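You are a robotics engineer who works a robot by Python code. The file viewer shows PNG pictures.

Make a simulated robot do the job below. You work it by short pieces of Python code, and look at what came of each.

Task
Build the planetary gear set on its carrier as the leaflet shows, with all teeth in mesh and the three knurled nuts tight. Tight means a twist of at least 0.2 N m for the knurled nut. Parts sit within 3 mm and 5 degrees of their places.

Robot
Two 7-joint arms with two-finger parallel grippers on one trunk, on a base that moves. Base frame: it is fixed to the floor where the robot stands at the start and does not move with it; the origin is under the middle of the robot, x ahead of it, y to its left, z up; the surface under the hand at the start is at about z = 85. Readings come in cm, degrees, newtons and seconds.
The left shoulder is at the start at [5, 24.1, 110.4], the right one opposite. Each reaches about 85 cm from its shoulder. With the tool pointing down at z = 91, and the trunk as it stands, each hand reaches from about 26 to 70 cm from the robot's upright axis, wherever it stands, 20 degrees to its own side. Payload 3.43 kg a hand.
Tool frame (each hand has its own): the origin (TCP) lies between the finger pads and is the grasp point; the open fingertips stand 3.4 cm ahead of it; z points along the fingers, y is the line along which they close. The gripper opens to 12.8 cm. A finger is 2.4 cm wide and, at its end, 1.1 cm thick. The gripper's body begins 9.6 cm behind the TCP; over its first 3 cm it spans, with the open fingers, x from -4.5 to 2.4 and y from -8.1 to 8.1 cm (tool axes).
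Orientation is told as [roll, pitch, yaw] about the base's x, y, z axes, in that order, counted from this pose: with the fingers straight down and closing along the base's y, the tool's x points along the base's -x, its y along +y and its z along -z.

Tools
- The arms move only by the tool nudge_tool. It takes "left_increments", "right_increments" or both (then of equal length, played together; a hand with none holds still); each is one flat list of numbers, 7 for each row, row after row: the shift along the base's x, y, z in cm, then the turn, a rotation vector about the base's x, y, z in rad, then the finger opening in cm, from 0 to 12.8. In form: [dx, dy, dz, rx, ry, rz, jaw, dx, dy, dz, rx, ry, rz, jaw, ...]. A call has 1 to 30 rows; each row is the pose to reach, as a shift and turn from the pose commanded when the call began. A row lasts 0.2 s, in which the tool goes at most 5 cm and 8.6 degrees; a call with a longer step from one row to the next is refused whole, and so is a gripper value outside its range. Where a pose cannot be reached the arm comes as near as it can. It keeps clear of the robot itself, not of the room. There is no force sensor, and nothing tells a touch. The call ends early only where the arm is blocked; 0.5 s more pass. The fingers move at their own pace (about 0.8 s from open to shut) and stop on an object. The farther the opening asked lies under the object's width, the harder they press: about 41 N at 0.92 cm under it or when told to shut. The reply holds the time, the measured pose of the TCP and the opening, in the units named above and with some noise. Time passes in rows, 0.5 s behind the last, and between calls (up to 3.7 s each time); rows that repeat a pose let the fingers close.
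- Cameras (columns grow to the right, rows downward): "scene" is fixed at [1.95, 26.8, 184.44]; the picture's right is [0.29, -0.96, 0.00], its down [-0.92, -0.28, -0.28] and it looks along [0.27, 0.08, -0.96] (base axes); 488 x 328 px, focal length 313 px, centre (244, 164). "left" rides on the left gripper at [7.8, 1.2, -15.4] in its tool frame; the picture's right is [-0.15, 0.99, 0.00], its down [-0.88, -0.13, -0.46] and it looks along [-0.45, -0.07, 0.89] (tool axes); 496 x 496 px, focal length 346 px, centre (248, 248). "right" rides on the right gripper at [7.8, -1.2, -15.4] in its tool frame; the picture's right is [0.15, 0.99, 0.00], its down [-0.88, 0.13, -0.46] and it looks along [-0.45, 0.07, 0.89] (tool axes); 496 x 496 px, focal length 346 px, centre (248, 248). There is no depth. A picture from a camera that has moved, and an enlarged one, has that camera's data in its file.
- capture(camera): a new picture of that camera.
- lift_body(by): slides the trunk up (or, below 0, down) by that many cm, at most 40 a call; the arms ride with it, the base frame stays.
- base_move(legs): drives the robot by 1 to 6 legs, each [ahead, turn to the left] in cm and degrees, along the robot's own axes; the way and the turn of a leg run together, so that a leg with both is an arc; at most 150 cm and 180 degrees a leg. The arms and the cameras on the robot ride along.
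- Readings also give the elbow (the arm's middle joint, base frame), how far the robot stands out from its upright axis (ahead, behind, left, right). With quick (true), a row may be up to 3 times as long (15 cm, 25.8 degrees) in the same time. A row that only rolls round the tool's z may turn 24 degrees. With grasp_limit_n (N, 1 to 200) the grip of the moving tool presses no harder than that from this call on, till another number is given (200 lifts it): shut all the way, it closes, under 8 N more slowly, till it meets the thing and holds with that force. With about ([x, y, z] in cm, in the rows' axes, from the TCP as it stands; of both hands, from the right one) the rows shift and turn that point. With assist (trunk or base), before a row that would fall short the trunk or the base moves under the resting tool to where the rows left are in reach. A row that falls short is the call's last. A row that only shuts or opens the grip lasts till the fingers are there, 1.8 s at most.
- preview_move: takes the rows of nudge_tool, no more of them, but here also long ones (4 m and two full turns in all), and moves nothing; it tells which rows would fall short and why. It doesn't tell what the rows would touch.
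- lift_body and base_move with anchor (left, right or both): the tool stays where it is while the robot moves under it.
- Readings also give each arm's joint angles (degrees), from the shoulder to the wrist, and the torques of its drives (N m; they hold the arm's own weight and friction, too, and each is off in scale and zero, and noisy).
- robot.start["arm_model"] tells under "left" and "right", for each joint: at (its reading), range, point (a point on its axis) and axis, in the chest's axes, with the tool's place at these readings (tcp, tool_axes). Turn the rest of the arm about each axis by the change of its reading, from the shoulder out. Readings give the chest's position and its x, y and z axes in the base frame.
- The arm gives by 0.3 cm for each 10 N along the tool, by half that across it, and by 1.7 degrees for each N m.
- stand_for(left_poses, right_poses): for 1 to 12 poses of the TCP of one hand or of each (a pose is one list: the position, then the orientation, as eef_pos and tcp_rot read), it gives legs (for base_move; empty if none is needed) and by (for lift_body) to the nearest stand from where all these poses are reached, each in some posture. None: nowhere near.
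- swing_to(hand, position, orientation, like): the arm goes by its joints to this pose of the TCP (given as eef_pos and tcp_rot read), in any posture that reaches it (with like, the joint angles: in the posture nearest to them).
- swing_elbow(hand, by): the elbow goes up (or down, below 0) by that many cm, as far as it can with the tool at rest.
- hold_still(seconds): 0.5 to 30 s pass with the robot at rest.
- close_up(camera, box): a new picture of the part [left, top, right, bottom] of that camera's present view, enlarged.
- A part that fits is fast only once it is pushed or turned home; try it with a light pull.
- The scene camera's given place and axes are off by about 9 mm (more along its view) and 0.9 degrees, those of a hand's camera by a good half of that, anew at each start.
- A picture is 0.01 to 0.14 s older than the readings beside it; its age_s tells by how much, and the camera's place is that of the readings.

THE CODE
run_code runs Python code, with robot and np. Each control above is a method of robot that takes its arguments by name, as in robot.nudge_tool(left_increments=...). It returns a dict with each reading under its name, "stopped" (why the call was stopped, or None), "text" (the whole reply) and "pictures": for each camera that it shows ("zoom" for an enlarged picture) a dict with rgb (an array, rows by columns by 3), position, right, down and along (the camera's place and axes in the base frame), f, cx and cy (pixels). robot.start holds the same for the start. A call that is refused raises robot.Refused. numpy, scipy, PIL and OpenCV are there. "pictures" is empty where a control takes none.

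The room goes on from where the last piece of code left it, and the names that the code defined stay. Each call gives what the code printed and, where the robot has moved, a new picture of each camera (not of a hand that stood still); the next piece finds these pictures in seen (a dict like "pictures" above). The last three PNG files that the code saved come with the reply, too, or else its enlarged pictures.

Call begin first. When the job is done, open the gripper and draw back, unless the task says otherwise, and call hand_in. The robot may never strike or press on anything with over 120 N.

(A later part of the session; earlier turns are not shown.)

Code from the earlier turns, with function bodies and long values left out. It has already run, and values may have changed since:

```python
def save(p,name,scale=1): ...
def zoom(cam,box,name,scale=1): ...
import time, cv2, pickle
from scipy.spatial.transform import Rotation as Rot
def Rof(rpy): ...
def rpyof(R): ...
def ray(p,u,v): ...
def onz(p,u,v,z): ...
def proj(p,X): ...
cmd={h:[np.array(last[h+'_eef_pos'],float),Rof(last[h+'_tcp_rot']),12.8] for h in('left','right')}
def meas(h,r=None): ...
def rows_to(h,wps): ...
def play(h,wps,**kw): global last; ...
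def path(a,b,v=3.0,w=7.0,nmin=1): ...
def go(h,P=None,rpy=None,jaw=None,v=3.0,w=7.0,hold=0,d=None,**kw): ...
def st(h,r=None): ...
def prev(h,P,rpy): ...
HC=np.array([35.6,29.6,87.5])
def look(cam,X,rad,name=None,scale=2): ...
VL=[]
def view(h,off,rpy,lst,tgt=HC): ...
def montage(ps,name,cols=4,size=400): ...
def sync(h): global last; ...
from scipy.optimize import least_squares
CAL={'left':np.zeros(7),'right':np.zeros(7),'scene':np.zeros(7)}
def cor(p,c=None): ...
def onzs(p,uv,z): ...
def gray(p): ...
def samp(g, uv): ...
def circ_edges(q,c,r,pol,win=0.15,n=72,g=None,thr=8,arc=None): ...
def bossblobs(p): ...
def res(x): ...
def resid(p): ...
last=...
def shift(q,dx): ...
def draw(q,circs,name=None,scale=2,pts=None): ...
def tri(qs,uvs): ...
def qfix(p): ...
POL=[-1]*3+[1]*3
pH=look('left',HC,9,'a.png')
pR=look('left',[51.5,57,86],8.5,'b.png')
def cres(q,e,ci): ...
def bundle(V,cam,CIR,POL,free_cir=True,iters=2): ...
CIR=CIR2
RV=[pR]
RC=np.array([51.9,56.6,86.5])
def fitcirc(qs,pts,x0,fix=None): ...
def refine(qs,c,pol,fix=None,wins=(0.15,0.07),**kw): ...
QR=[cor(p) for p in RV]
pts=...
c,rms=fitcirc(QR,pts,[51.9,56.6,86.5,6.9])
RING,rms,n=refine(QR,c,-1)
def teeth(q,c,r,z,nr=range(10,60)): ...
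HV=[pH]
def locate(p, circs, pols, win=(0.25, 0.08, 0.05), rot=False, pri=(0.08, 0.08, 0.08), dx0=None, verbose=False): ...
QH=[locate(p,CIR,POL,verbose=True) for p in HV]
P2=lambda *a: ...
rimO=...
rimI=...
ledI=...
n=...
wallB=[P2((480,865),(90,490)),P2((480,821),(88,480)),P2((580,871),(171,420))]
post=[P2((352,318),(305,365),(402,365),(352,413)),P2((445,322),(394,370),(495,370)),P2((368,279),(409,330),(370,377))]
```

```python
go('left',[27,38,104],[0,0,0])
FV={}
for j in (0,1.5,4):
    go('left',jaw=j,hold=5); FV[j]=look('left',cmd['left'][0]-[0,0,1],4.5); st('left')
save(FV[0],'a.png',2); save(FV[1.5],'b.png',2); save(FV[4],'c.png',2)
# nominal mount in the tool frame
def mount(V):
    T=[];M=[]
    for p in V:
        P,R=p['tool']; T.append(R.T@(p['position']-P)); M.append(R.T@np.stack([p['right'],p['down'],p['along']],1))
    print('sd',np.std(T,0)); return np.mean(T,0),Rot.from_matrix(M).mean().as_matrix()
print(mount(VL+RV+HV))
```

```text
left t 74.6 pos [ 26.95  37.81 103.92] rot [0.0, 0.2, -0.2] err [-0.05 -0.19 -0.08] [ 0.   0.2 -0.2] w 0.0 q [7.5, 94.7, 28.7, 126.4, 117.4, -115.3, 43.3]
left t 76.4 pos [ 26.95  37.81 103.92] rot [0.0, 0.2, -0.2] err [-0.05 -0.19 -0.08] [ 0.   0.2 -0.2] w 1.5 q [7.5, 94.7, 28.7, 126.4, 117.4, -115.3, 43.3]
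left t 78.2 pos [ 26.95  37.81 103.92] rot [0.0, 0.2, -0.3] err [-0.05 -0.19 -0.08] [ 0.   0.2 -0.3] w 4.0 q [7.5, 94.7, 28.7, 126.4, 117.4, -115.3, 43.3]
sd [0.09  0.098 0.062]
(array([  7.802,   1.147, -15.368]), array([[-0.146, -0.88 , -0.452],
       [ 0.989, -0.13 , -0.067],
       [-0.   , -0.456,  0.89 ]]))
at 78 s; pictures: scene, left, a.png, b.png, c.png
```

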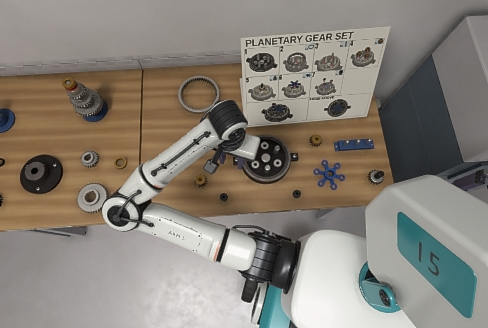

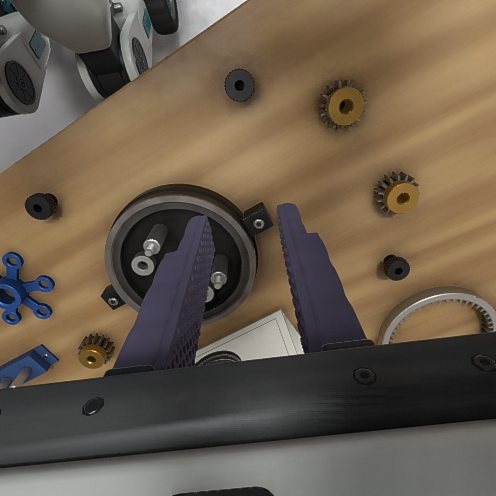

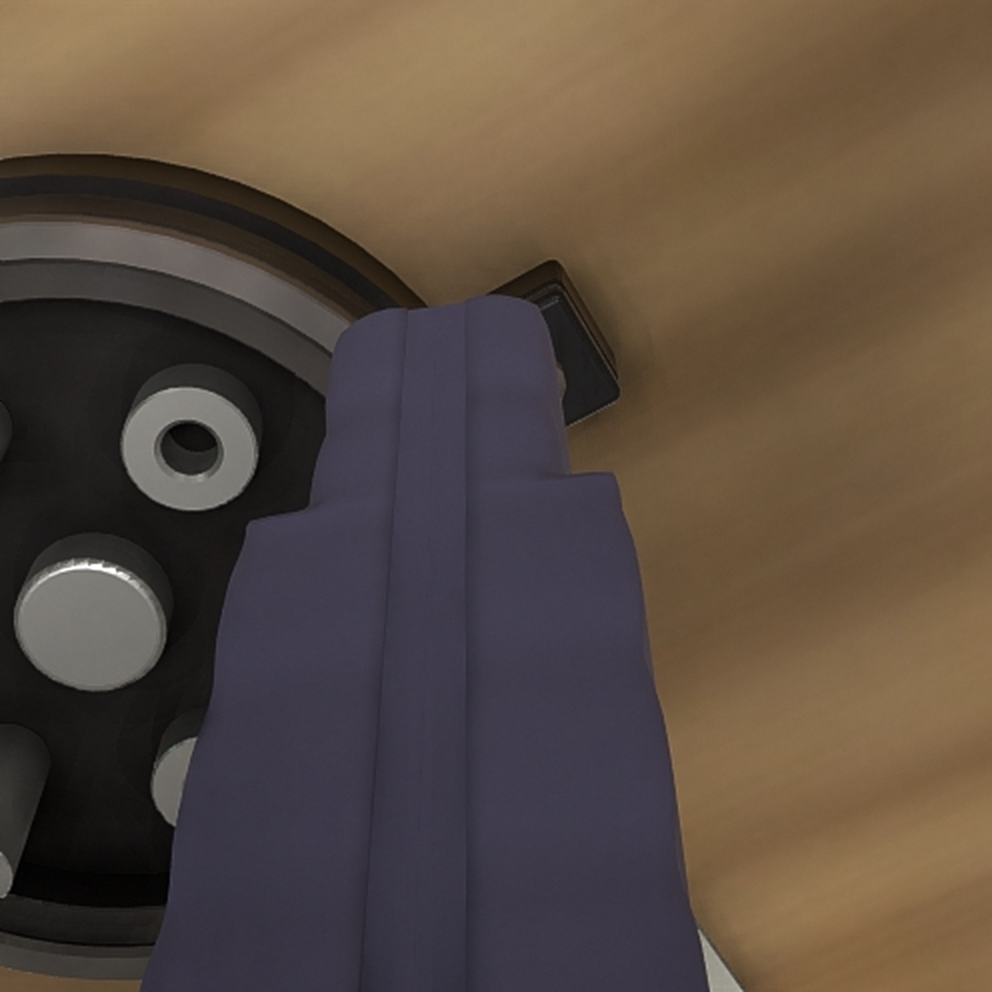

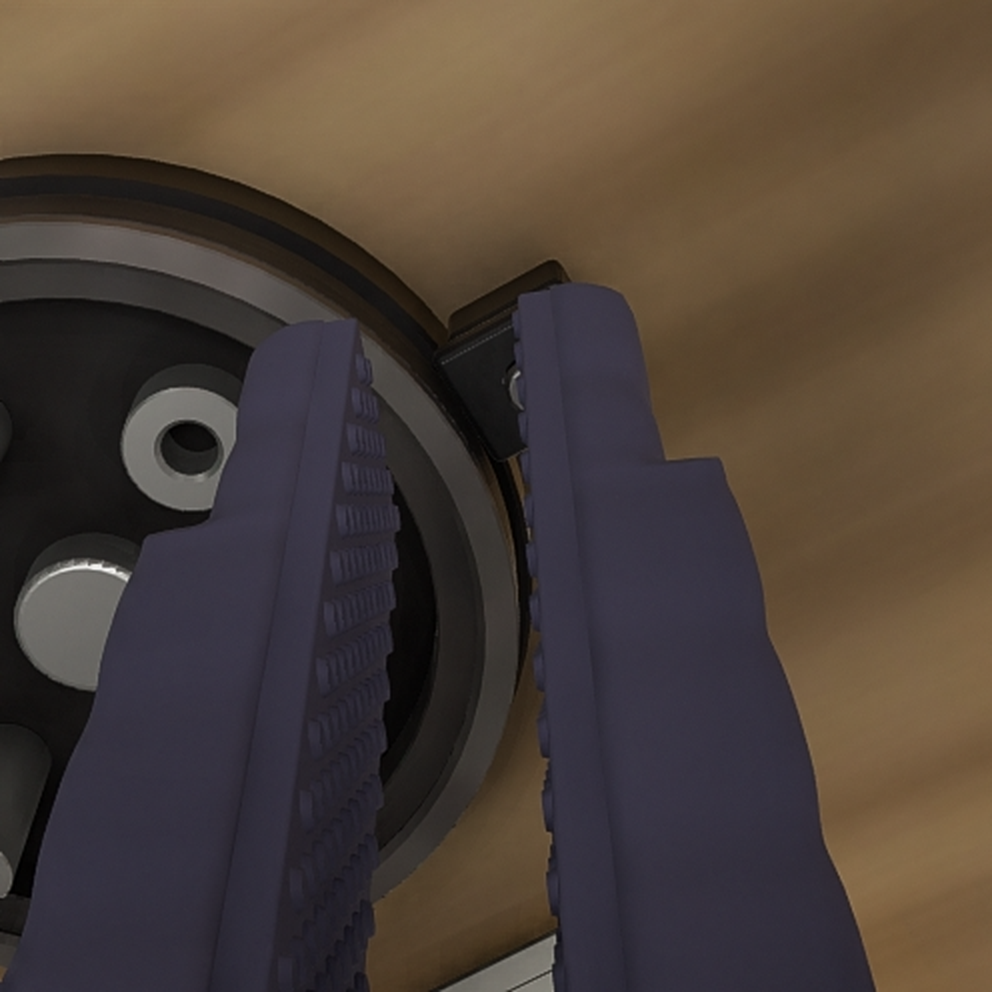

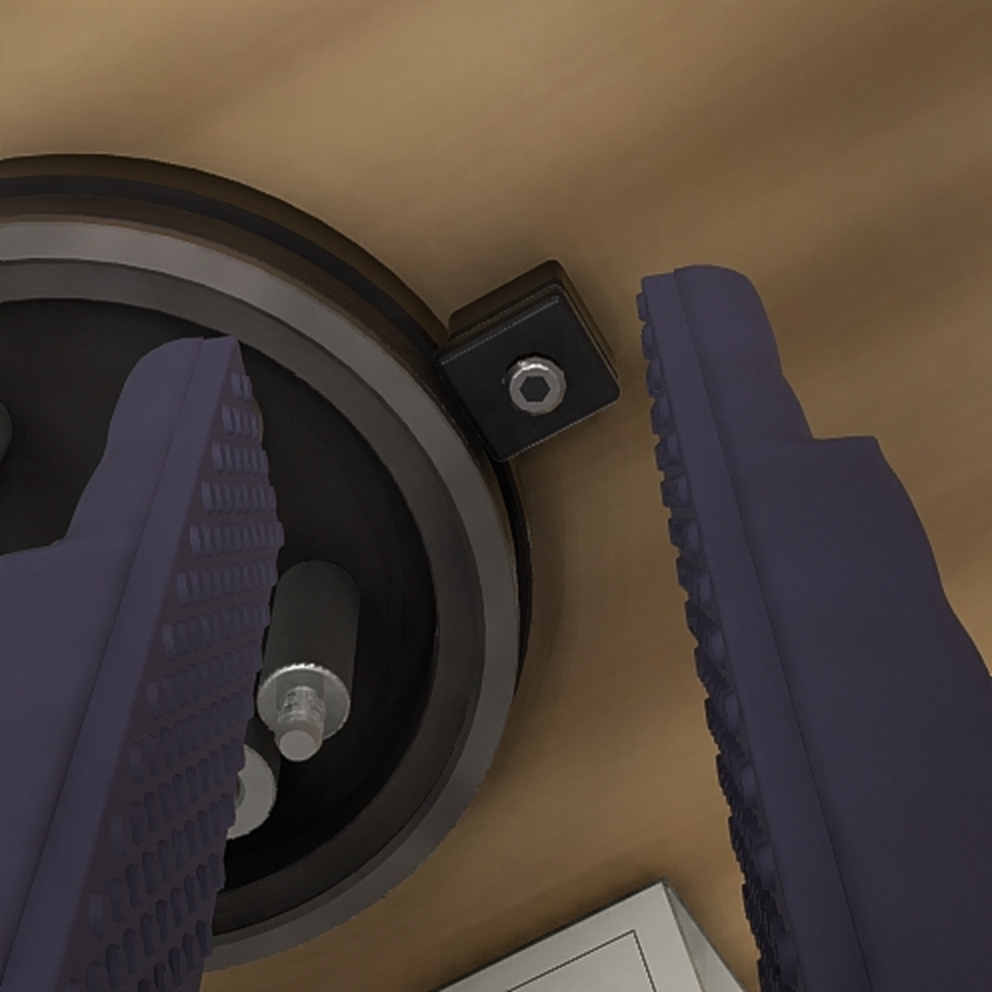

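```python
MNT={'left':mount(VL+RV+HV)}
def toolcam(p):
    # the calibrated camera expressed in the tool frame
    T,M=MNT[p['cam']]; q=dict(p); q['position']=T; q['right'],q['down'],q['along']=M.T; return cor(q)
def toolpose(q):
    t=toolcam(q); Mt=np.stack([t['right'],t['down'],t['along']],1); Mw=np.stack([q['right'],q['down'],q['along']],1)
    R=Mw@Mt.T; return q['position']-R@t['position'],R
t15,t4=toolcam(FV[1.5]),toolcam(FV[4]); t128=toolcam(dict(robot.start['pictures']['left'],cam='left'))
def trisl(items):
    def f(x):
        return np.concatenate([(proj(q,np.array([x[0],x[1]+s*(j/2+x[3]),x[2]]))-uv)/q['f']*1000 for q,j,s,uv in items])
    s=least_squares(f,[1,0,3.4,0]); return s.x,s.fun
print(trisl([(t15,1.5,-1,P2(356,319)),(t15,1.5,1,P2(519,294)),(t4,4,-1,P2(236,336)),(t4,4,1,P2(643,277)),(t128,12.78,-1,np.array([135,226.5])),(t128,12.78,1,np.array([355,193.5]))]))
go('left',[35,52,108],[0,0,0],jaw=12.8)
prev('right',[33,29.6,104],[0,0,0])
go('right',[33,10,108]); go('right',[33,29.6,104],hold=2); st('right')
VR=[look('right',HC,5.5)]
for rpy in ([0,0,45],[0,0,90],[0,0,135],[0,0,-45],[20,0,0],[30,0,0],[0,20,0]): print(rpy); prev('right',[34,28,102],rpy)
```

```text
sd [0.09  0.098 0.062]
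(array([1.168, 0.005, 3.742, 0.078]), array([ 1.143, -0.159,  0.888,  0.528,  0.384,  0.176,  0.79 ,  0.027, -1.83 , -1.743, -1.384,  1.111]))
right hand would fall short: row 8, 9, 10, 11 (row 8: the arm would meet the robot's body; short by 0.9 cm and 0.0 degrees; no clear posture reaches the last pose from here; with assist the robot looks for a place from which the rows are in reach)
!! None t: 83.4
left_eef_pos: [34.85, 51.94, 107.82]
left_tcp_rot: [-0.1, 0.0, -0.4]
left_gripper_width: 12.76
left_joint angles: [5.6, 115.6, 7.4, 90.1, 116.3, -102.2, 3.1]
left_joint torques: [5.19, 10.97, 5.17, -3.09, 0.0, -0.1, -0.03]
left_elbow: [5.62, 51.86, 124.22]
right_eef_pos: [33.18, 14.48, 107.04]
right_tcp_rot: [-0.1, 0.2, 0.0]
right_gripper_width: 12.79
right_joint angles: [127.7, -13.4, -92.4, 70.8, -51.6, 91.9, -96.0]
right_joint torques: [10.39, 5.78, 4.29, -3.21, -0.11, -0.07, 0.13]
right_elbow: [28.68, -15.04, 128.63]
right hand out of reach, approached as far as the arm can: row 2 (row 2: the arm would meet the robot's body; short by 1.0 cm and 0.0 degrees)
right joints allow a turn about the tool's z of: [0.0, -80.0]
trunk travel left (down, up): [-27.5, 12.6]
robot x, y, heading: [0.04, 0.26, -0.3]
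stands out: [39.4, 28.0, 60.0, 30.2]
chest position: [0.07, -0.09, 110.4]
chest axes: [[1.0, -0.0001, 0.0], [0.0001, 1.0, 0.0003], [0.0, -0.0003, 1.0]]
Traceback (most recent call last):
  File "code18", line 17, in <module>
    go('right',[33,10,108]); go('right',[33,29.6,104],hold=2); st('right')
                             ~~^^^^^^^^^^^^^^^^^^^^^^^^^^^^^^
  File "code5", line 36, in go
    return play(h,wps,**kw)
  File "code5", line 23, in play
    raise RuntimeError('stopped')
RuntimeError: stopped
at 83 s; pictures: scene, right, left
```

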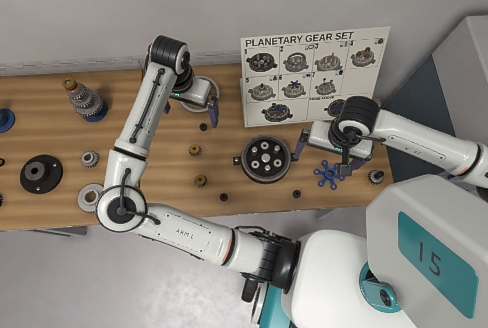

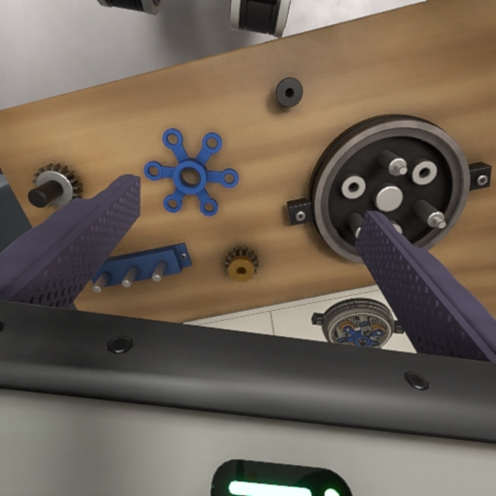

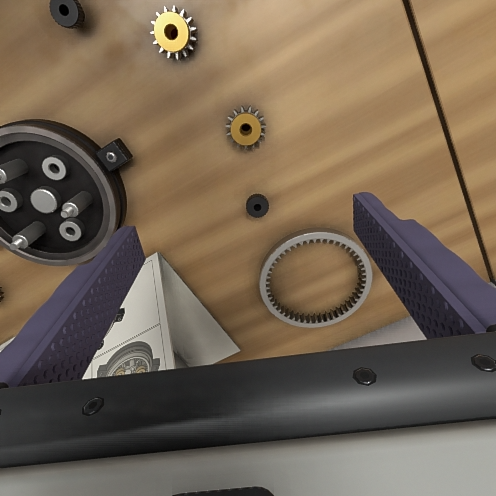

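```python
sync('right'); go('right',[33,-5,112]); go('right',[30,-28,112])
def onplane(q,uv,ax,val):
    d=ray(q,*uv); return q['position']+d*(val-q['position'][ax])/d[ax]
for uv in [(236,336),(185,545),(140,760),(88,990),(279,535),(250,740),(205,990)]: print(uv,onplane(t4,P2(*uv),1,-2.08))
for uv in [(135,226.5),(145,258),(120,320),(88,378),(47,383)]: print(uv,onplane(t128,uv,1,-6.47))
for uv in [(752,285),(812,437),(875,437),(950,610)]: print(uv,onplane(t4,P2(*uv),0,1.2))
for P,rpy in [([39.5,-5.4,92],[0,0,0]),([49.5,0,92],[0,0,0]),([49.5,0,92],[0,0,-70]),([27,17,89],[0,0,0]),([20,38,89],[0,0,0]),([23,47,89],[0,0,0]),([36,9,89],[0,0,0])]:
    r=robot.preview_move(left_increments=rows_to('left',[(np.array([35,30,104.]),Rof([0,0,0]),12.8),(np.array([P[0],P[1],104.]),Rof(rpy),12.8),(np.array(P,float),Rof(rpy),12.8)])); print(P,rpy,r['text'])
print(r.keys())
```

```text
(236, 336) [ 1.173 -2.08   3.74 ]
(185, 545) [ 1.041 -2.08  -0.623]
(140, 760) [ 0.832 -2.08  -3.493]
(88, 990) [ 0.723 -2.08  -5.802]
(279, 535) [-1.091 -2.08   3.691]
(250, 740) [-1.305 -2.08   0.033]
(205, 990) [-1.282 -2.08  -3.426]
(135, 226.5) [ 1.095 -6.47   3.82 ]
(145, 258) [-1.041 -6.47   3.784]
(120, 320) [-1.631 -6.47  -1.553]
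(88, 378) [-1.51 -6.47 -5.3 ]
(47, 383) [ 0.206 -6.47  -7.074]
(752, 285) [1.2   3.067 3.006]
(812, 437) [ 1.2    3.09  -0.569]
(875, 437) [ 1.2    3.565 -0.731]
(950, 610) [ 1.2    3.55  -3.545]
[39.5, -5.4, 92] [0, 0, 0] left hand would fall short: row 2, 3 (row 2: joint 2 at its end (1 is at the shoulder); short by 16.6 cm and 0.0 degrees; another posture of the arm reaches the last pose; with assist the robot looks for a place from which the rows are in reach)
[49.5, 0, 92] [0, 0, 0] left hand would fall short: row 2, 3 (row 2: joint 1, 2 at its end (1 is at the shoulder); short by 14.7 cm and 0.0 degrees; another posture of the arm reaches the last pose; with assist the robot looks for a place from which the rows are in reach)
[49.5, 0, 92] [0, 0, -70] left hand would fall short: row 2, 3 (row 2: joint 1, 2 at its end (1 is at the shoulder); short by 14.9 cm and 30.0 degrees; another posture of the arm reaches the last pose; with assist the robot looks for a place from which the rows are in reach)
[27, 17, 89] [0, 0, 0] every row is in reach
[20, 38, 89] [0, 0, 0] left hand would fall short: row 3 (row 3: joint 4 at its end (1 is at the shoulder); short by 7.9 cm and 0.0 degrees; the last pose is in reach with the trunk moved by -10.0 cm; with assist the robot looks for a place from which the rows are in reach)
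[23, 47, 89] [0, 0, 0] every row is in reach
[36, 9, 89] [0, 0, 0] left hand would fall short: row 2, 3 (row 2: joint 2 at its end (1 is at the shoulder); short by 1.6 cm and 0.0 degrees; another posture of the arm reaches the last pose; with assist the robot looks for a place from which the rows are in reach)
dict_keys(['stopped', 'text', 'left hand would fall short', 'pictures'])
at 88 s; pictures: scene, right
```

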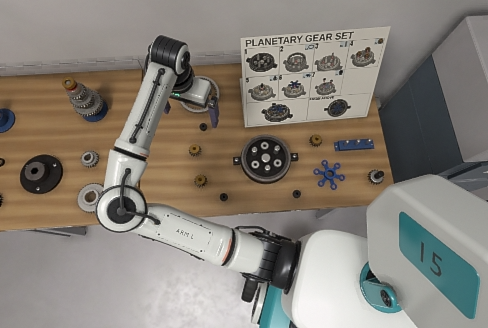

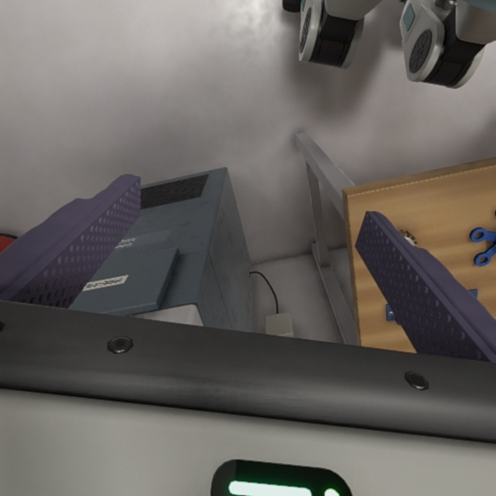

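```python
AM=robot.start['arm_model']
def fk(h,q,chest=(0,0,110.35),full=False):
    m=AM[h]; R=np.eye(3); t=np.zeros(3); pts=[]
    for i in range(7):
        a=np.array(m['axis'][i]); a/=np.linalg.norm(a); p=np.array(m['point'][i]); pts.append((R@p+t+chest,R@a))
        Ri=Rot.from_rotvec(a*np.radians(q[i]-m['at'][i])).as_matrix()
        t=R@(p-Ri@p)+t; R=R@Ri
    P=R@np.array(m['tcp'])+t+chest; Rt=R@np.array(m['tool_axes']).T
    return (P,Rt,pts) if full else (P,Rt)
def jac(h,q,chest=(0,0,110.35)):
    P,R,pts=fk(h,q,chest,True); return np.array([np.r_[np.cross(a,P-p)/100,a] for p,a in pts]).T
print(fk('left',last['left_joint angles']),last['left_eef_pos'])
def ikset(h,P,rpy,chest=(0,0,110.35),n=14):
    rg=np.array(AM[h]['range']); R=Rof(rpy); out=[]; rs=np.random.RandomState(0)
    for k in range(n):
        q0=rg[:,0]+(rg[:,1]-rg[:,0])*rs.uniform(.15,.85,7)
        def f(q):
            p,r=fk(h,q,chest); m=(q-rg.mean(1))/((rg[:,1]-rg[:,0])/2)
            return np.r_[p-P,Rot.from_matrix(r@R.T).as_rotvec()*30,0.1*m[:6]**4]
        s=least_squares(f,q0,bounds=(rg[:,0],rg[:,1]),max_nfev=60)
        if np.linalg.norm(s.fun[:6])<0.05 and not any(abs(s.x-o).max()<8 for o in out): out.append(s.x)
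    return out
for P in ([35.5,29.5,92],[39.5,-5.4,91],[49.5,0,92],[51,52,89],[20,38,89]):
    print(P)
    for q in ikset('left',np.array(P),[0,0,0]): print('   ',q.round(0),'elbow',fk('left',q,full=True)[2][3][0].round(0))
```

```text
(array([ 34.85 ,  51.988, 107.591]), array([[-1.   ,  0.006, -0.   ],
       [ 0.006,  1.   , -0.003],
       [ 0.   , -0.003, -1.   ]])) [34.86, 51.98, 107.78]
[35.5, 29.5, 92]
    [  89.   71.  -78.  126.  -84.   99. -125.] elbow [ 17.  53. 111.]
    [ 109.   71. -100.  126.   99.  -93.   55.] elbow [ 17.  53. 114.]
    [ 106.   71.  -97.  126.  -81.   94. -125.] elbow [ 17.  53. 113.]
    [100.  71. -90. 126.  98. -96.  55.] elbow [ 17.  53. 112.]
    [ -29.  123.   29.  126.  -69.   71. -132.] elbow [ 15.  50. 125.]
    [ 89.  71. -78. 126.  96. -99.  55.] elbow [ 17.  53. 111.]
[39.5, -5.4, 91]
    [ 107.    3. -101.   91.  -73.   80.  -95.] elbow [ 35.  24. 119.]
    [105.   4. -98.  91. 105. -83.  85.] elbow [ 35.  24. 118.]
[49.5, 0, 92]
    [ 105.    7. -103.   75.  -72.   84. -115.] elbow [ 35.  26. 118.]
    [ 103.    8. -100.   75.  105.  -86.   65.] elbow [ 35.  26. 117.]
    [ 96.   8. -89.  75.  95. -93.  67.] elbow [ 36.  27. 114.]
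[51, 52, 89]
    [-52. 132.  19.  64. -47.  69. 172.] elbow [ 23.  47. 122.]
    [  76.   61.  -61.   64.   76. -101.    0.] elbow [ 21.  50. 107.]
    [104.   2. 108.  64.  69.  80. 119.] elbow [ 35.  27. 117.]
    [ 92.  63. -89.  64.  90. -93.   1.] elbow [ 21.  51. 111.]
    [  99.    0.  101.   64. -103.  -85.  -63.] elbow [ 36.  26. 115.]
    [ 93.  -0.  90.  64. -93. -91. -64.] elbow [ 36.  26. 112.]
[20, 38, 89]
at 88 s; pictures: none, as the robot has not moved
```

```python
go('left',[33,54,116],[0,0,0]); st('left')
q0=np.array(last['left_joint angles'])
sol=[q for q in ikset('left',np.array([33,54,116.]),[0,0,0],n=30) if q[0]>60 and q[4]>0 and q[2]<0]
for q in sol: print(q.round(0),fk('left',q,full=True)[2][3][0].round(0))
q1=sol[0]
for s_ in np.linspace(0,1,7):
    P,R,pts=fk('left',q0+(q1-q0)*s_,full=True); print(P.round(1),rpyof(R).round(0),pts[3][0].round(0))
```

```text
left t 88.7 pos [ 32.72  53.7  115.9 ] rot [-0.2, -0.1, -0.4] err [-0.28 -0.3  -0.1 ] [-0.2 -0.1 -0.4] w 12.76 q [6.5, 128.2, 3.5, 77.9, 126.5, -106.6, -8.0]
Traceback (most recent call last):
  File "code21", line 6, in <module>
    q1=sol[0]
       ~~~^^^
IndexError: list index out of range
at 89 s; pictures: scene, left
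```

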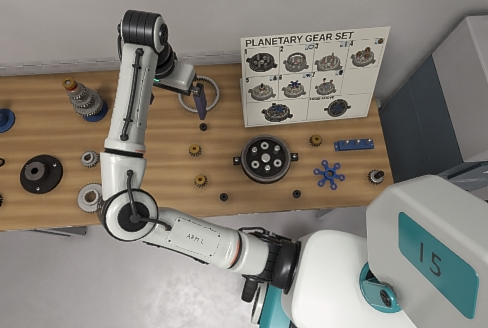

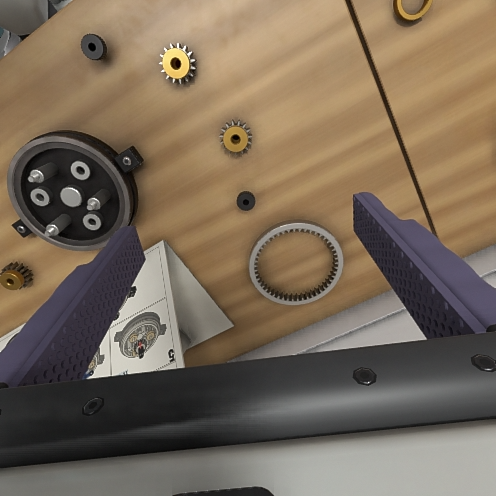

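```python
def ik(h,P,rpy,q0,chest=(0,0,110.35),w=0.002):
    rg=np.array(AM[h]['range']); R=Rof(rpy); q0=np.array(q0,float)
    def f(q):
        p,r=fk(h,q,chest); return np.r_[p-P,Rot.from_matrix(r@R.T).as_rotvec()*30,w*(q-q0)]
    s=least_squares(f,np.clip(q0,rg[:,0]+1,rg[:,1]-1),bounds=(rg[:,0],rg[:,1])); return s.x,np.linalg.norm(s.fun[:6])
for P in ([36,30,106],[38,40,106],[40,45,106],[36,22,108],[33,54,106]):
    q1,e=ik('left',np.array(P,float),[0,0,0],[110,70,-90,110,98,-96,40]); print(P,q1.round(0),round(e,3))
    qa,e=ik('left',np.array(P,float),[0,0,0],q0); print('  from',qa.round(0),round(e,3))
    for s_ in np.linspace(0,1,5):
        Pp,R,pts=fk('left',qa+(q1-qa)*s_,full=True); print('     ',Pp.round(1),rpyof(R).round(0),pts[3][0].round(0))
```

```text
[36, 30, 106] [ 119.   64.  -87.  113.  114. -111.   54.] 0.0
  from [ -5. 143.  17. 113. 141. -77.  27.] 0.001
      [ 36.  30. 106.] [-0.  0. -0.] [  9.  43. 135.]
      [ 31.7  39.6 107.2] [-14.  -3.  20.] [ -0.  50. 126.]
      [ 31.1  38.9 103.2] [-25.   3.  20.] [  1.  55. 115.]
      [ 33.7  33.2 102.3] [-22.   4.   8.] [ 10.  55. 111.]
      [ 36.  30. 106.] [-0. -0. -0.] [ 18.  51. 118.]
[38, 40, 106] [ 124.   73.  -94.  102.  107. -115.   33.] 0.001
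  from [ -5. 132.  10. 102. 132. -84.  16.] 0.001
      [ 38.  40. 106.] [-0.  0. -0.] [  9.  47. 131.]
      [ 32.1  47.9 105.1] [-10.  -2.  16.] [  0.  52. 124.]
      [ 31.6  46.9 100.8] [-20.   1.  16.] [  1.  55. 114.]
      [ 35.1  42.3 100.5] [-17.   2.   6.] [  8.  55. 111.]
      [ 38.  40. 106.] [-0. -0.  0.] [ 14.  53. 116.]
[40, 45, 106] [ 126.   73.  -98.   93.  102. -115.   22.] 0.001
  from [ -9. 130.   9.  93. 130. -87.   8.] 0.0
      [ 40.  45. 106.] [-0.  0. -0.] [ 10.  48. 130.]
      [ 32.5  53.4 104.5] [-9. -2. 16.] [  1.  52. 123.]
      [32.1 52.2 99.2] [-19.   1.  16.] [  2.  55. 114.]
      [36.6 47.3 99.1] [-17.   2.   6.] [  8.  55. 111.]
      [ 40.  45. 106.] [-0. -0.  0.] [ 14.  53. 117.]
[36, 22, 108] [ 122.   51.  -87.  112.  120. -108.   66.] 0.0
  from [-12. 147.  33. 112. 145. -79.  40.] 0.001
      [ 36.  22. 108.] [-0.  0. -0.] [ 12.  40. 136.]
      [ 33.1  35.8 111.3] [-17.  -4.  26.] [  1.  50. 127.]
      [ 32.8  35.7 106.9] [-32.   6.  26.] [  3.  55. 114.]
      [ 35.   27.1 105.6] [-28.   8.   9.] [ 15.  54. 111.]
      [ 36.  22. 108.] [-0. -0. -0.] [ 23.  47. 122.]
[33, 54, 106] [ 170.   80. -145.   89.  101. -115.    5.] 1.819
  from [ 14. 120.  -8.  92. 120. -95.  -2.] 0.001
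      [ 33.  54. 106.] [-0.  0. -0.] [  3.  51. 126.]
      [ 28.   57.1 100.5] [-12.  -1.  10.] [ -2.  54. 117.]
      [30.6 53.9 96.2] [-20.  -0.   6.] [  2.  55. 111.]
      [34.8 51.3 98.4] [-15.   0.  -2.] [  7.  55. 111.]
      [ 34.8  53.9 105.7] [-0.  1.  0.] [  8.  54. 117.]
at 89 s; pictures: none, as the robot has not moved
```

```python
go('left',[33,30,106],[0,0,0])
last=robot.lift_body(by=6); sync('left'); sync('right'); print(last['text'])
CH=np.array(last['chest position'])
q0=np.array(last['left_joint angles'])
q1,e=ik('left',np.array([33,26,112.]),[0,0,0],[115,60,-88,115,112,-105,60],chest=CH); print(q1.round(0),e)
for s_ in np.linspace(0,1,7):
    Pp,R,pts=fk('left',q0+(q1-q0)*s_,chest=CH,full=True); print('     ',Pp.round(1),rpyof(R).round(0),pts[3][0].round(0))
if e<0.05:
    last=robot.swing_to(hand='left',position=[33,26,112],orientation=[0,0,0],like=[float(x) for x in q1]); print(last['text'])
    cmd['left'][0]=np.array([33,26,112.]); cmd['left'][1]=Rof([0,0,0]); st('left')
```

```text
t: 93.2
left_eef_pos: [33.23, 30.0, 111.93]
left_tcp_rot: [-0.2, 0.0, -0.4]
left_gripper_width: 12.76
left_joint angles: [-3.5, 132.4, 23.2, 118.5, 135.1, -83.2, 35.7]
left_joint torques: [5.32, 6.16, 3.82, -4.64, -0.03, -0.11, -0.04]
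left_elbow: [8.1, 46.19, 137.62]
right_eef_pos: [29.55, -27.73, 118.17]
right_tcp_rot: [-0.1, 0.0, -0.1]
right_gripper_width: 12.79
right_joint angles: [136.6, 62.6, -90.7, 116.1, -50.1, 115.1, -117.4]
right_joint torques: [6.86, -4.94, 3.75, -3.52, 0.01, 0.04, 0.07]
right_elbow: [16.02, -50.6, 127.88]
trunk travel left (down, up): [-33.5, 6.6]
robot x, y, heading: [0.04, 0.26, -0.3]
stands out: [38.0, 28.0, 53.9, 56.9]
chest position: [0.02, -0.15, 116.34]
chest axes: [[1.0, 0.0, 0.0], [0.0, 1.0, 0.0], [0.0, 0.0, 1.0]]
[ 120.   62.  -85.  120.  119. -109.   64.] 0.00012873425993019158
      [ 33.3  29.7 112. ] [-0. -0. -0.] [  8.  46. 138.]
      [ 31.2  35.1 112.7] [-9. -2. 13.] [  2.  51. 132.]
      [ 30.1  36.3 111.2] [-18.   0.  19.] [  1.  53. 125.]
      [ 30.5  34.1 109.6] [-24.   3.  17.] [  4.  55. 119.]
      [ 31.5  30.4 109.2] [-24.   5.  10.] [  9.  55. 117.]
      [ 32.3  27.2 110. ] [-16.   3.   3.] [ 15.  53. 119.]
      [ 33.  26. 112.] [-0.  0. -0.] [ 19.  50. 125.]
t: 97.9
left_eef_pos: [32.95, 25.93, 111.96]
left_tcp_rot: [-0.2, -0.1, 0.2]
left_gripper_width: 12.76
left_joint angles: [118.3, 61.8, -83.0, 120.2, 119.0, -109.6, 64.5]
left_joint torques: [7.43, -2.08, 4.58, -3.22, -0.02, -0.16, -0.08]
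left_elbow: [19.35, 50.47, 124.4]
right_eef_pos: [29.57, -27.78, 118.29]
right_tcp_rot: [-0.1, 0.0, -0.1]
right_gripper_width: 12.79
right_joint angles: [136.3, 62.9, -90.7, 116.6, -50.3, 114.9, -117.3]
right_joint torques: [6.86, -4.91, 3.93, -3.24, -0.04, -0.01, 0.09]
right_elbow: [15.89, -50.5, 127.96]
trunk travel left (down, up): [-33.5, 6.6]
robot x, y, heading: [0.04, 0.26, -0.3]
stands out: [37.5, 28.0, 56.8, 57.0]
chest position: [-0.08, 0.11, 116.36]
chest axes: [[1.0, 0.0, 0.0], [0.0, 1.0, 0.0001], [0.0, -0.0001, 1.0]]
left t 97.9 pos [ 32.95  25.93 111.96] rot [-0.2, -0.1, 0.2] err [-0.05 -0.07 -0.04] [-0.2 -0.1  0.2] w 12.76 q [118.3, 61.8, -83.0, 120.2, 119.0, -109.6, 64.5]
at 98 s; pictures: scene, right, left
```

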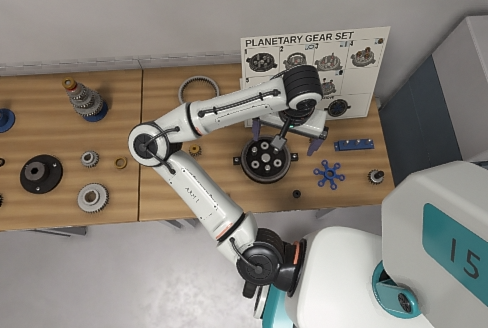

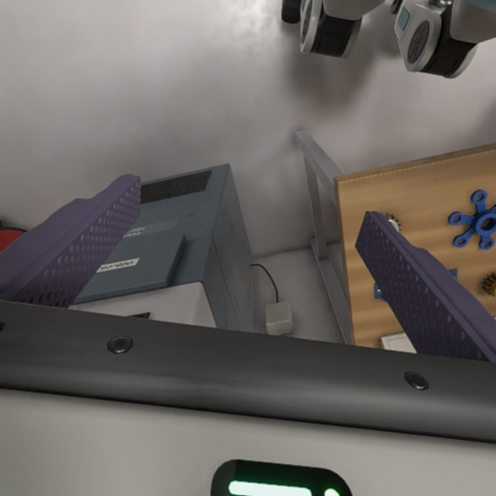

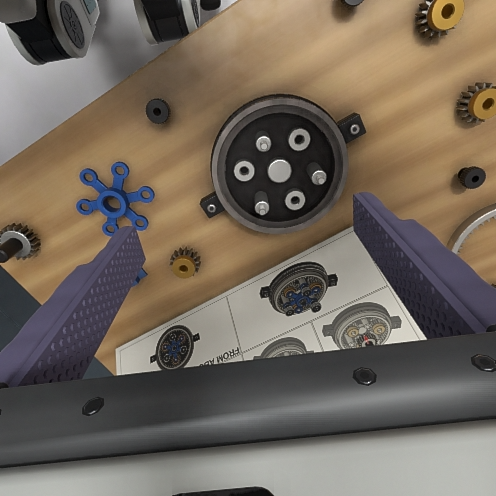

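```python
def can(h,P,rpy):
    wps=path(cmd[h],(np.array(P,float),Rof(rpy) if np.ndim(rpy)==1 else rpy,cmd[h][2]),5,8.5)[:30]
    t=robot.preview_move(**{h+'_increments':rows_to(h,wps)})['text']
    if 'every row' not in t: print('NO',P,rpy,t); return False
    return True
V2=[]
for off,rpy in [([-2,0,103],[0,0,0]),([-1,0,97],[0,0,0]),([-1,-1,97],[0,0,50]),([0,-1,97],[0,0,100]),([-1,1,97],[0,0,-50]),([0,1,97],[0,0,-100]),([0,1,98],[0,0,-150]),([0,0,99],[0,0,-190]),([0,1,100],[0,0,-100]),([-2,0,100],[0,25,0]),([-2,-5,100],[25,0,0]),([-2,5,100],[-25,0,0])]:
    P=np.array([HC[0],HC[1],0])+off
    if can('left',P,rpy):
        go('left',P,rpy,w=8,hold=4); st('left'); V2.append(look('left',HC,6))
go('left',[33,29.6,102],[0,0,0])
montage(V2,'a.png')
```

```text
left t 99.5 pos [ 33.82  29.8  103.04] rot [-0.2, -0.1, 0.2] err [0.22 0.2  0.04] [-0.2 -0.1  0.2] w 12.76 q [108.3, 72.4, -89.1, 126.9, 105.7, -101.0, 56.2]
left t 101.0 pos [34.52 29.46 96.65] rot [-0.2, -0.1, 0.2] err [-0.08 -0.14 -0.35] [-0.2 -0.1  0.2] w 12.76 q [100.0, 72.9, -93.2, 128.3, 96.3, -92.9, 55.7]
left t 103.3 pos [34.74 28.55 96.98] rot [0.1, -0.2, 49.7] err [ 0.14 -0.05 -0.02] [ 0.22 -0.05 -0.3 ] w 12.76 q [104.9, 70.5, -96.8, 128.2, 98.2, -92.8, 107.4]
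left t 105.6 pos [35.66 28.6  96.89] rot [0.1, 0.0, 100.1] err [ 0.06  0.   -0.11] [-0.02  0.1   0.1 ] w 12.76 q [105.8, 69.2, -98.3, 125.7, 98.4, -92.0, 156.3]
left t 110.3 pos [34.58 30.55 96.9 ] rot [-0.3, 0.1, -49.9] err [-0.02 -0.05 -0.1 ] [-0.12  0.29  0.1 ] w 12.76 q [101.8, 74.3, -93.7, 127.3, 97.4, -94.2, 3.2]
left t 112.6 pos [35.42 30.58 96.84] rot [0.0, 0.0, -100.0] err [-0.18 -0.02 -0.16] [0. 0. 0.] w 12.76 q [98.8, 73.1, -91.2, 125.5, 96.3, -94.2, -47.3]
left t 114.9 pos [35.56 30.58 98.13] rot [0.0, -0.1, -149.9] err [-0.04 -0.02  0.13] [-0.05  0.09  0.1 ] w 12.76 q [97.0, 72.7, -86.9, 124.9, 97.4, -96.8, -97.2]
left t 116.8 pos [35.56 29.6  98.96] rot [-0.1, -0.1, 170.0] err [-0.04  0.   -0.04] [ 0.12  0.08 -0.  ] w 12.76 q [96.5, 70.9, -85.2, 125.2, 98.1, -97.7, -135.1]
left t 120.1 pos [35.62 30.59 99.9 ] rot [0.1, 0.0, -100.2] err [ 0.02 -0.01 -0.1 ] [-0.02 -0.1  -0.2 ] w 12.76 q [103.3, 72.4, -89.9, 124.3, 100.4, -98.0, -47.5]
left t 123.6 pos [ 33.46  29.56 100.01] rot [0.1, 25.1, 0.1] err [-0.14 -0.04  0.01] [0.09 0.1  0.06] w 12.76 q [103.5, 60.5, -98.0, 107.8, 116.4, -108.4, 50.3]
left t 125.5 pos [ 33.55  24.65 100.21] rot [25.0, 0.0, -0.2] err [-0.05  0.05  0.21] [ 0.  -0.  -0.2] w 12.76 q [118.8, 41.7, -109.9, 127.8, 102.8, -102.0, 80.3]
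left t 127.8 pos [ 33.46  34.72 100.11] rot [-24.9, -0.5, 0.0] err [-0.14  0.12  0.11] [ 0.1 -0.5  0. ] w 12.76 q [114.7, 92.5, -104.4, 116.7, 116.1, -88.5, 26.2]
at 129 s; pictures: scene, left, a.png
```

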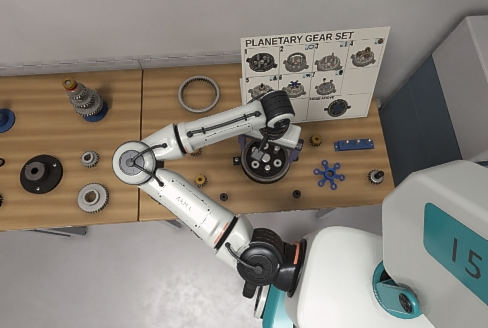

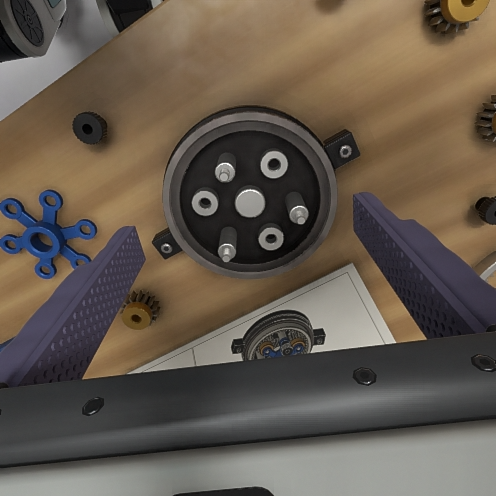

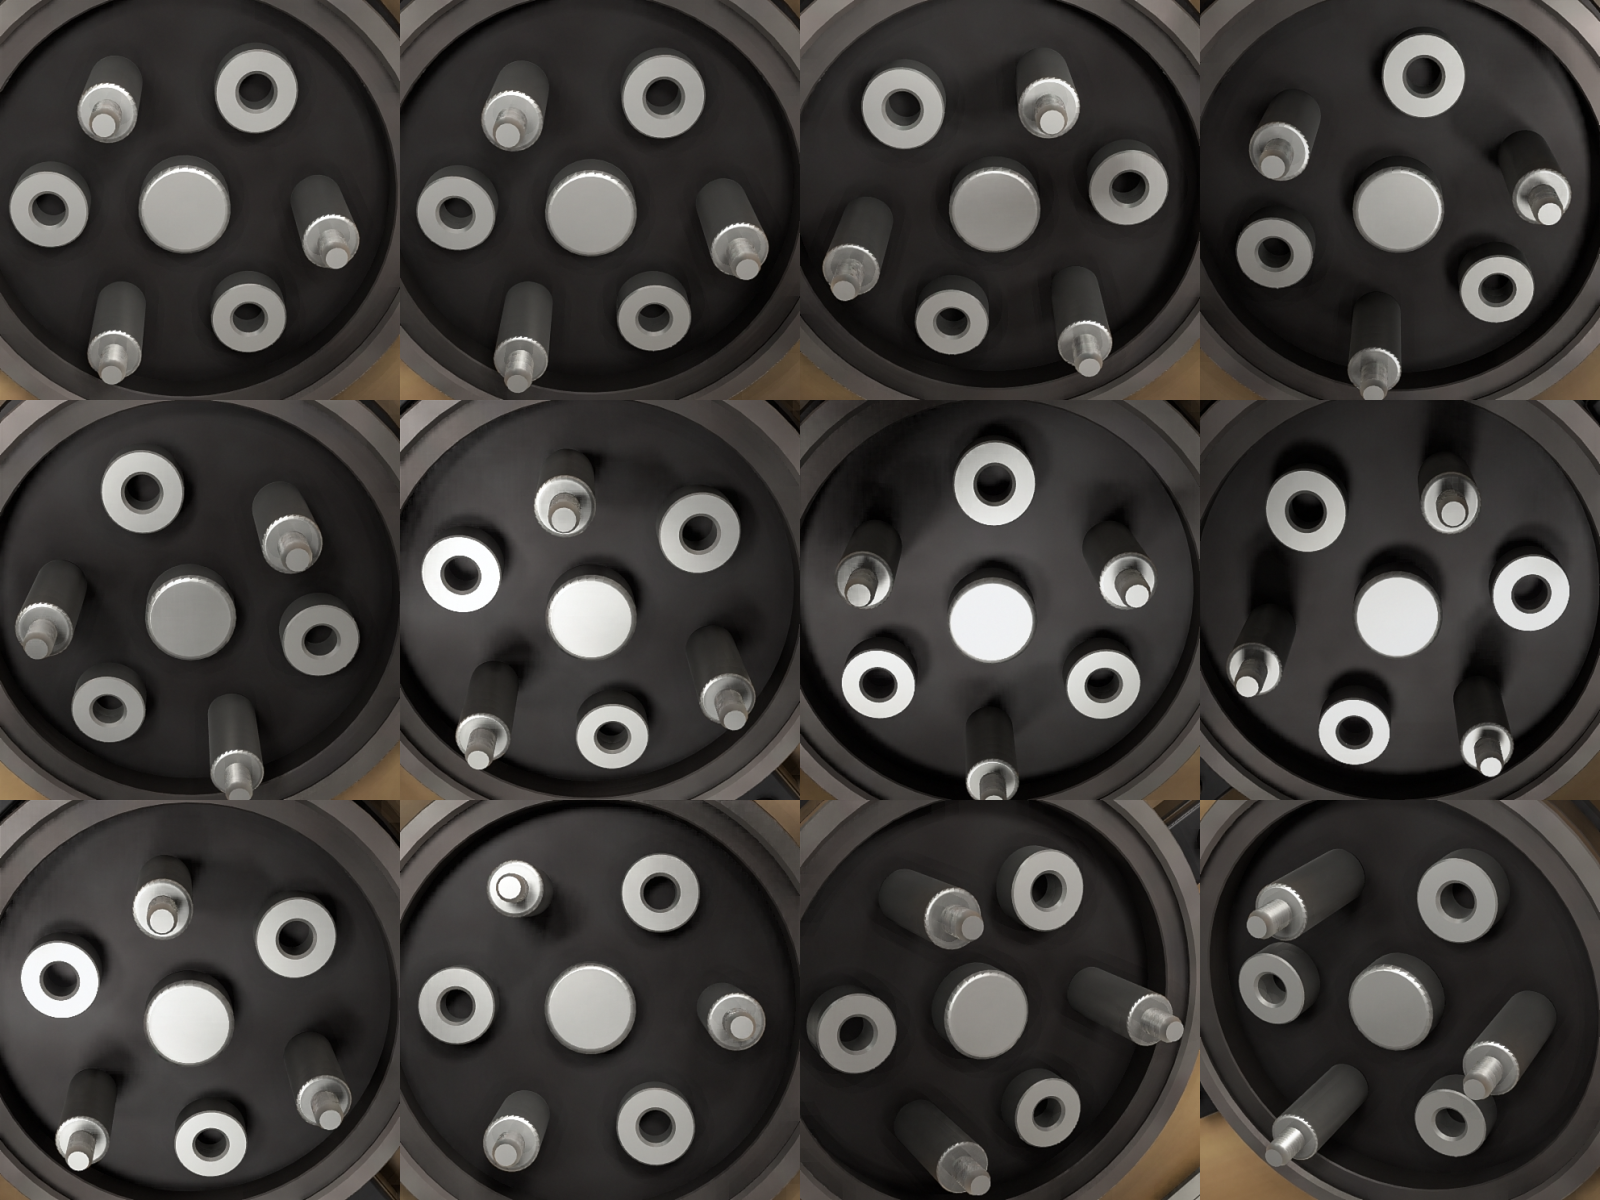

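```python
ALL=VL+V2+HV
MNT['left']=mount(ALL+RV); print(MNT['left'][0])
def fuse(p):
    if p.get('fused') or 'tool' not in p: return p
    T,M=MNT[p['cam']]; P,R=p['tool']; q=dict(p)
    q['position']=(p['position']+P+R@T)/2
    Mp=np.stack([p['right'],p['down'],p['along']],1)
    q['right'],q['down'],q['along']=Rot.from_matrix(np.array([Mp,R@M])).mean([0.55,0.45]).as_matrix().T; q['fused']=True; return q
d=[np.degrees(Rot.from_matrix(np.stack([p['right'],p['down'],p['along']],1)@(p['tool'][1]@MNT['left'][1]).T).as_rotvec()) for p in ALL]; print('rot diff sd',np.std(d,0))
ALLF=[fuse(p) for p in ALL]
FING=[(FV[1.5],1.5,-1,P2(356,319)),(FV[1.5],1.5,1,P2(519,294)),(FV[4],4,-1,P2(236,336)),(FV[4],4,1,P2(643,277))]
def bundle2(V,CIR,POL,iters=2,fing=True):
    CIR=np.array(CIR); c=CAL['left'].copy()
    D=np.array([locate(p,CIR,POL,win=(0.25,0.08))['dx'] for p in V])
    for it in range(iters):
        E=[]
        for i,p in enumerate(V):
            q=shift(cor(p,c),D[i])
            for k,(ci,po) in enumerate(zip(CIR,POL)):
                e=circ_edges(q,ci[:3],ci[3],po,win=0.05,n=16)
                if len(e)>=11: E.append((i,k,e))
        n=len(CIR)*4
        def f(x):
            cc=np.r_[x[:6],0]; CI=x[6:6+n].reshape(-1,4); DD=x[6+n:].reshape(-1,6)
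            Q=[shift(cor(p,cc),DD[i]) for i,p in enumerate(V)]
            r=np.concatenate([cres(Q[i],e,CI[k])/0.025 for i,k,e in E])
            r=np.sign(r)*np.sqrt(2*(np.sqrt(1+r*r)-1))
            ex=[]
            if fing:
                T,M=MNT['left']
                its=[]
                for p,j,s_,uv in FING:
                    q=dict(p); q['position']=T; q['right'],q['down'],q['along']=M.T; its.append(cor(q,cc))
                A=tri([shift(q,np.array([0,-s_*(j/2+0.08),0,0,0,0])) for q,(p,j,s_,uv) in zip(its,FING)],[u[3] for u in FING]); f.A=A
                ex=[A[1]/0.01,(A[2]-3.45)/0.12]
            return np.r_[r,ex,cc[:3]/0.35,cc[3:6]/np.radians(0.5),(DD[:,:3]/0.05).ravel(),(DD[:,3:]/np.radians(0.06)).ravel()]
        x0=np.r_[c[:6],CIR.ravel(),D.ravel()]
        s=least_squares(f,x0,x_scale='jac',max_nfev=5)
        c[:6]=s.x[:6]; D=s.x[6+n:].reshape(-1,6); CIR=s.x[6:6+n].reshape(-1,4)
    cov=np.linalg.inv(s.jac.T@s.jac); sd=np.sqrt(np.diag(cov)); f(s.x)
    print('cal',c[:3],np.degrees(c[3:6]),'sd',sd[:3],np.degrees(sd[3:6]),'Dsd',D[:,:3].std(0),np.degrees(D[:,3:].std(0)),'tip',f.A)
    return c,CIR,D
t=time.time(); c,CIR2,D=bundle2(ALLF,CIR,POL,iters=1); print(CIR2,time.time()-t); print(D[:15,:3].mean(0),D[15:27,:3].mean(0))
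C2=CIR2[:3,:3].mean(0); print(C2,np.linalg.norm(CIR2[:,:2]-C2[:2],axis=1))
```

```text
sd [0.09  0.1   0.068]
[  7.806   1.15  -15.367]
rot diff sd [0.084 0.068 0.084]
cal [ 0.124 -0.285 -0.428] [0.367 0.117 0.243] sd [0.016 0.025 0.076] [0.029 0.041 0.074] Dsd [0.04  0.029 0.029] [0.018 0.023 0.035] tip [ 1.235 -0.     3.373]
[[39.332 31.021 87.451  1.18 ]
 [34.871 25.464 87.477  1.173]
 [32.284 32.098 87.482  1.166]
 [39.343 31.013 87.514  0.609]
 [34.878 25.45  87.515  0.609]
 [32.292 32.097 87.52   0.609]
 [31.668 28.027 91.486  0.3  ]
 [36.132 33.587 91.478  0.3  ]
 [38.717 26.943 91.476  0.301]] 38.37400770187378
[-0.013 -0.    -0.006] [0.014 0.004 0.009]
[35.496 29.528 87.47 ] [4.117 4.111 4.114 4.124 4.124 4.107 4.111 4.109 4.13 ]
at 129 s; pictures: none, as the robot has not moved
```

```python
CAL['left']=c.copy() if False else np.r_[0.124,-0.285,-0.428,np.radians([0.367,0.117,0.243]),0]
CIR=CIR2.copy(); BOSS=np.c_[CIR[3:6,:2],[87.51]*3]; STUD=CIR[6:,:3].copy(); C0=np.r_[np.r_[BOSS[:,:2],STUD[:,:2]].mean(0),87.5]; HC=C0.copy()
print(C0,np.degrees(np.arctan2(BOSS[:,1]-C0[1],BOSS[:,0]-C0[0])),np.degrees(np.arctan2(STUD[:,1]-C0[1],STUD[:,0]-C0[0])))
_look=look
def look(cam,X,rad,name=None,scale=2):
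    z=_look(cam,X,rad,name,scale); return fuse(z) if cam in MNT else z
QH=[locate(fuse(p),CIR,POL,verbose=True) for p in HV]
HS={}
for n,pt in (('rimO',rimO),('rimI',rimI),('ledI',ledI)):
    HS[n]=fitcirc(QH,pt,[35.5,29.5,87.5,7])[0]; print(n,HS[n])
print('wall',fitcirc(QH,wallB,[35.48,29.51,87.5,7],{0:C0[0],1:C0[1]}))
print('post',fitcirc(QH,post,[31.7,28,90,.8]))
print('floor',fitcirc(QH,[P2((362,268)),P2((445,236)),P2((490,234),(521,280))],[31.7,28,86,.8],{0:STUD[0,0],1:STUD[0,1],3:0.8}))
QR=[cor(fuse(p)) for p in RV]; RING,rms,n=refine(QR,RING+[0,0,.2,0],-1); print('ring',RING,rms,n)
for z in (85.1,85,84.9): print(z,'tip bottom',np.linalg.norm(onzs(QR[2],np.array([(560,690),(523,690),(598,688),(610,95)])/2,z)[:,:2]-RING[:2],axis=1))
PV={}
go('left',[33,12,103],[0,0,0],hold=3); st('left')
PV['spider']=[look('left',[36,9.2,86],6,'a.png')]; PV['nutB']=[look('left',[27,17,86.5],2.5)]
if can('left',[42,5,103],[0,-10,21]):
    go('left',[42,5,103],[0,-10,21],hold=3); st('left'); PV['pins']=[look('left',[48,3,88],6,'b.png')]; PV['sun']=[look('left',[39.3,-5,87],4,'c.png')]
```

```text
[35.505 29.52  87.5  ] [ 21.266 -98.754 141.269] [-158.737   81.236  -38.732]
locate [ 0.     0.006 -0.005] [-0.009  0.02   0.006] [36, 36, 36, 32, 30, 36, 36, 36, 36] 0.4
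locate [0.075 0.008 0.014] [0.028 0.014 0.081] [36, 36, 36, 33, 30, 30, 36, 36, 33] 0.56
locate [-0.049 -0.083 -0.004] [0.073 0.038 0.037] [32, 33, 36, 27, 26, 28, 28, 36, 29] 0.6
rimO [35.481 29.529 87.867  7.843]
rimI [35.475 29.526 87.896  7.249]
ledI [35.471 29.546 87.472  6.388]
wall (array([35.505, 29.52 , 87.747,  7.083]), np.float64(0.011806991880532636))
post (array([31.672, 28.038, 90.12 ,  0.781]), np.float64(0.006528753532897025))
floor (array([31.668, 28.027, 86.363,  0.8  ]), np.float64(0.012528686052806784))
ring [51.54  58.234 86.197  7.097] 0.03287409801610016 [72, 66, 69, 68]
85.1 tip bottom [5.449 5.478 5.469 7.234]
85 tip bottom [5.547 5.573 5.568 7.187]
84.9 tip bottom [5.644 5.668 5.666 7.139]
left t 131.2 pos [ 33.13  11.88 103.05] rot [0.2, -0.2, 0.1] err [ 0.13 -0.12  0.05] [ 0.2 -0.2  0.1] w 12.76 q [116.7, 37.6, -98.0, 124.2, 112.1, -85.6, 84.5]
left t 132.6 pos [ 41.98   5.03 103.18] rot [-0.1, -9.8, 21.1] err [-0.02  0.03  0.18] [-0.16  0.15  0.08] w 12.76 q [117.1, 19.8, -102.3, 105.7, 104.3, -83.3, 103.6]
at 133 s; pictures: scene, left, a.png, b.png, c.png
```

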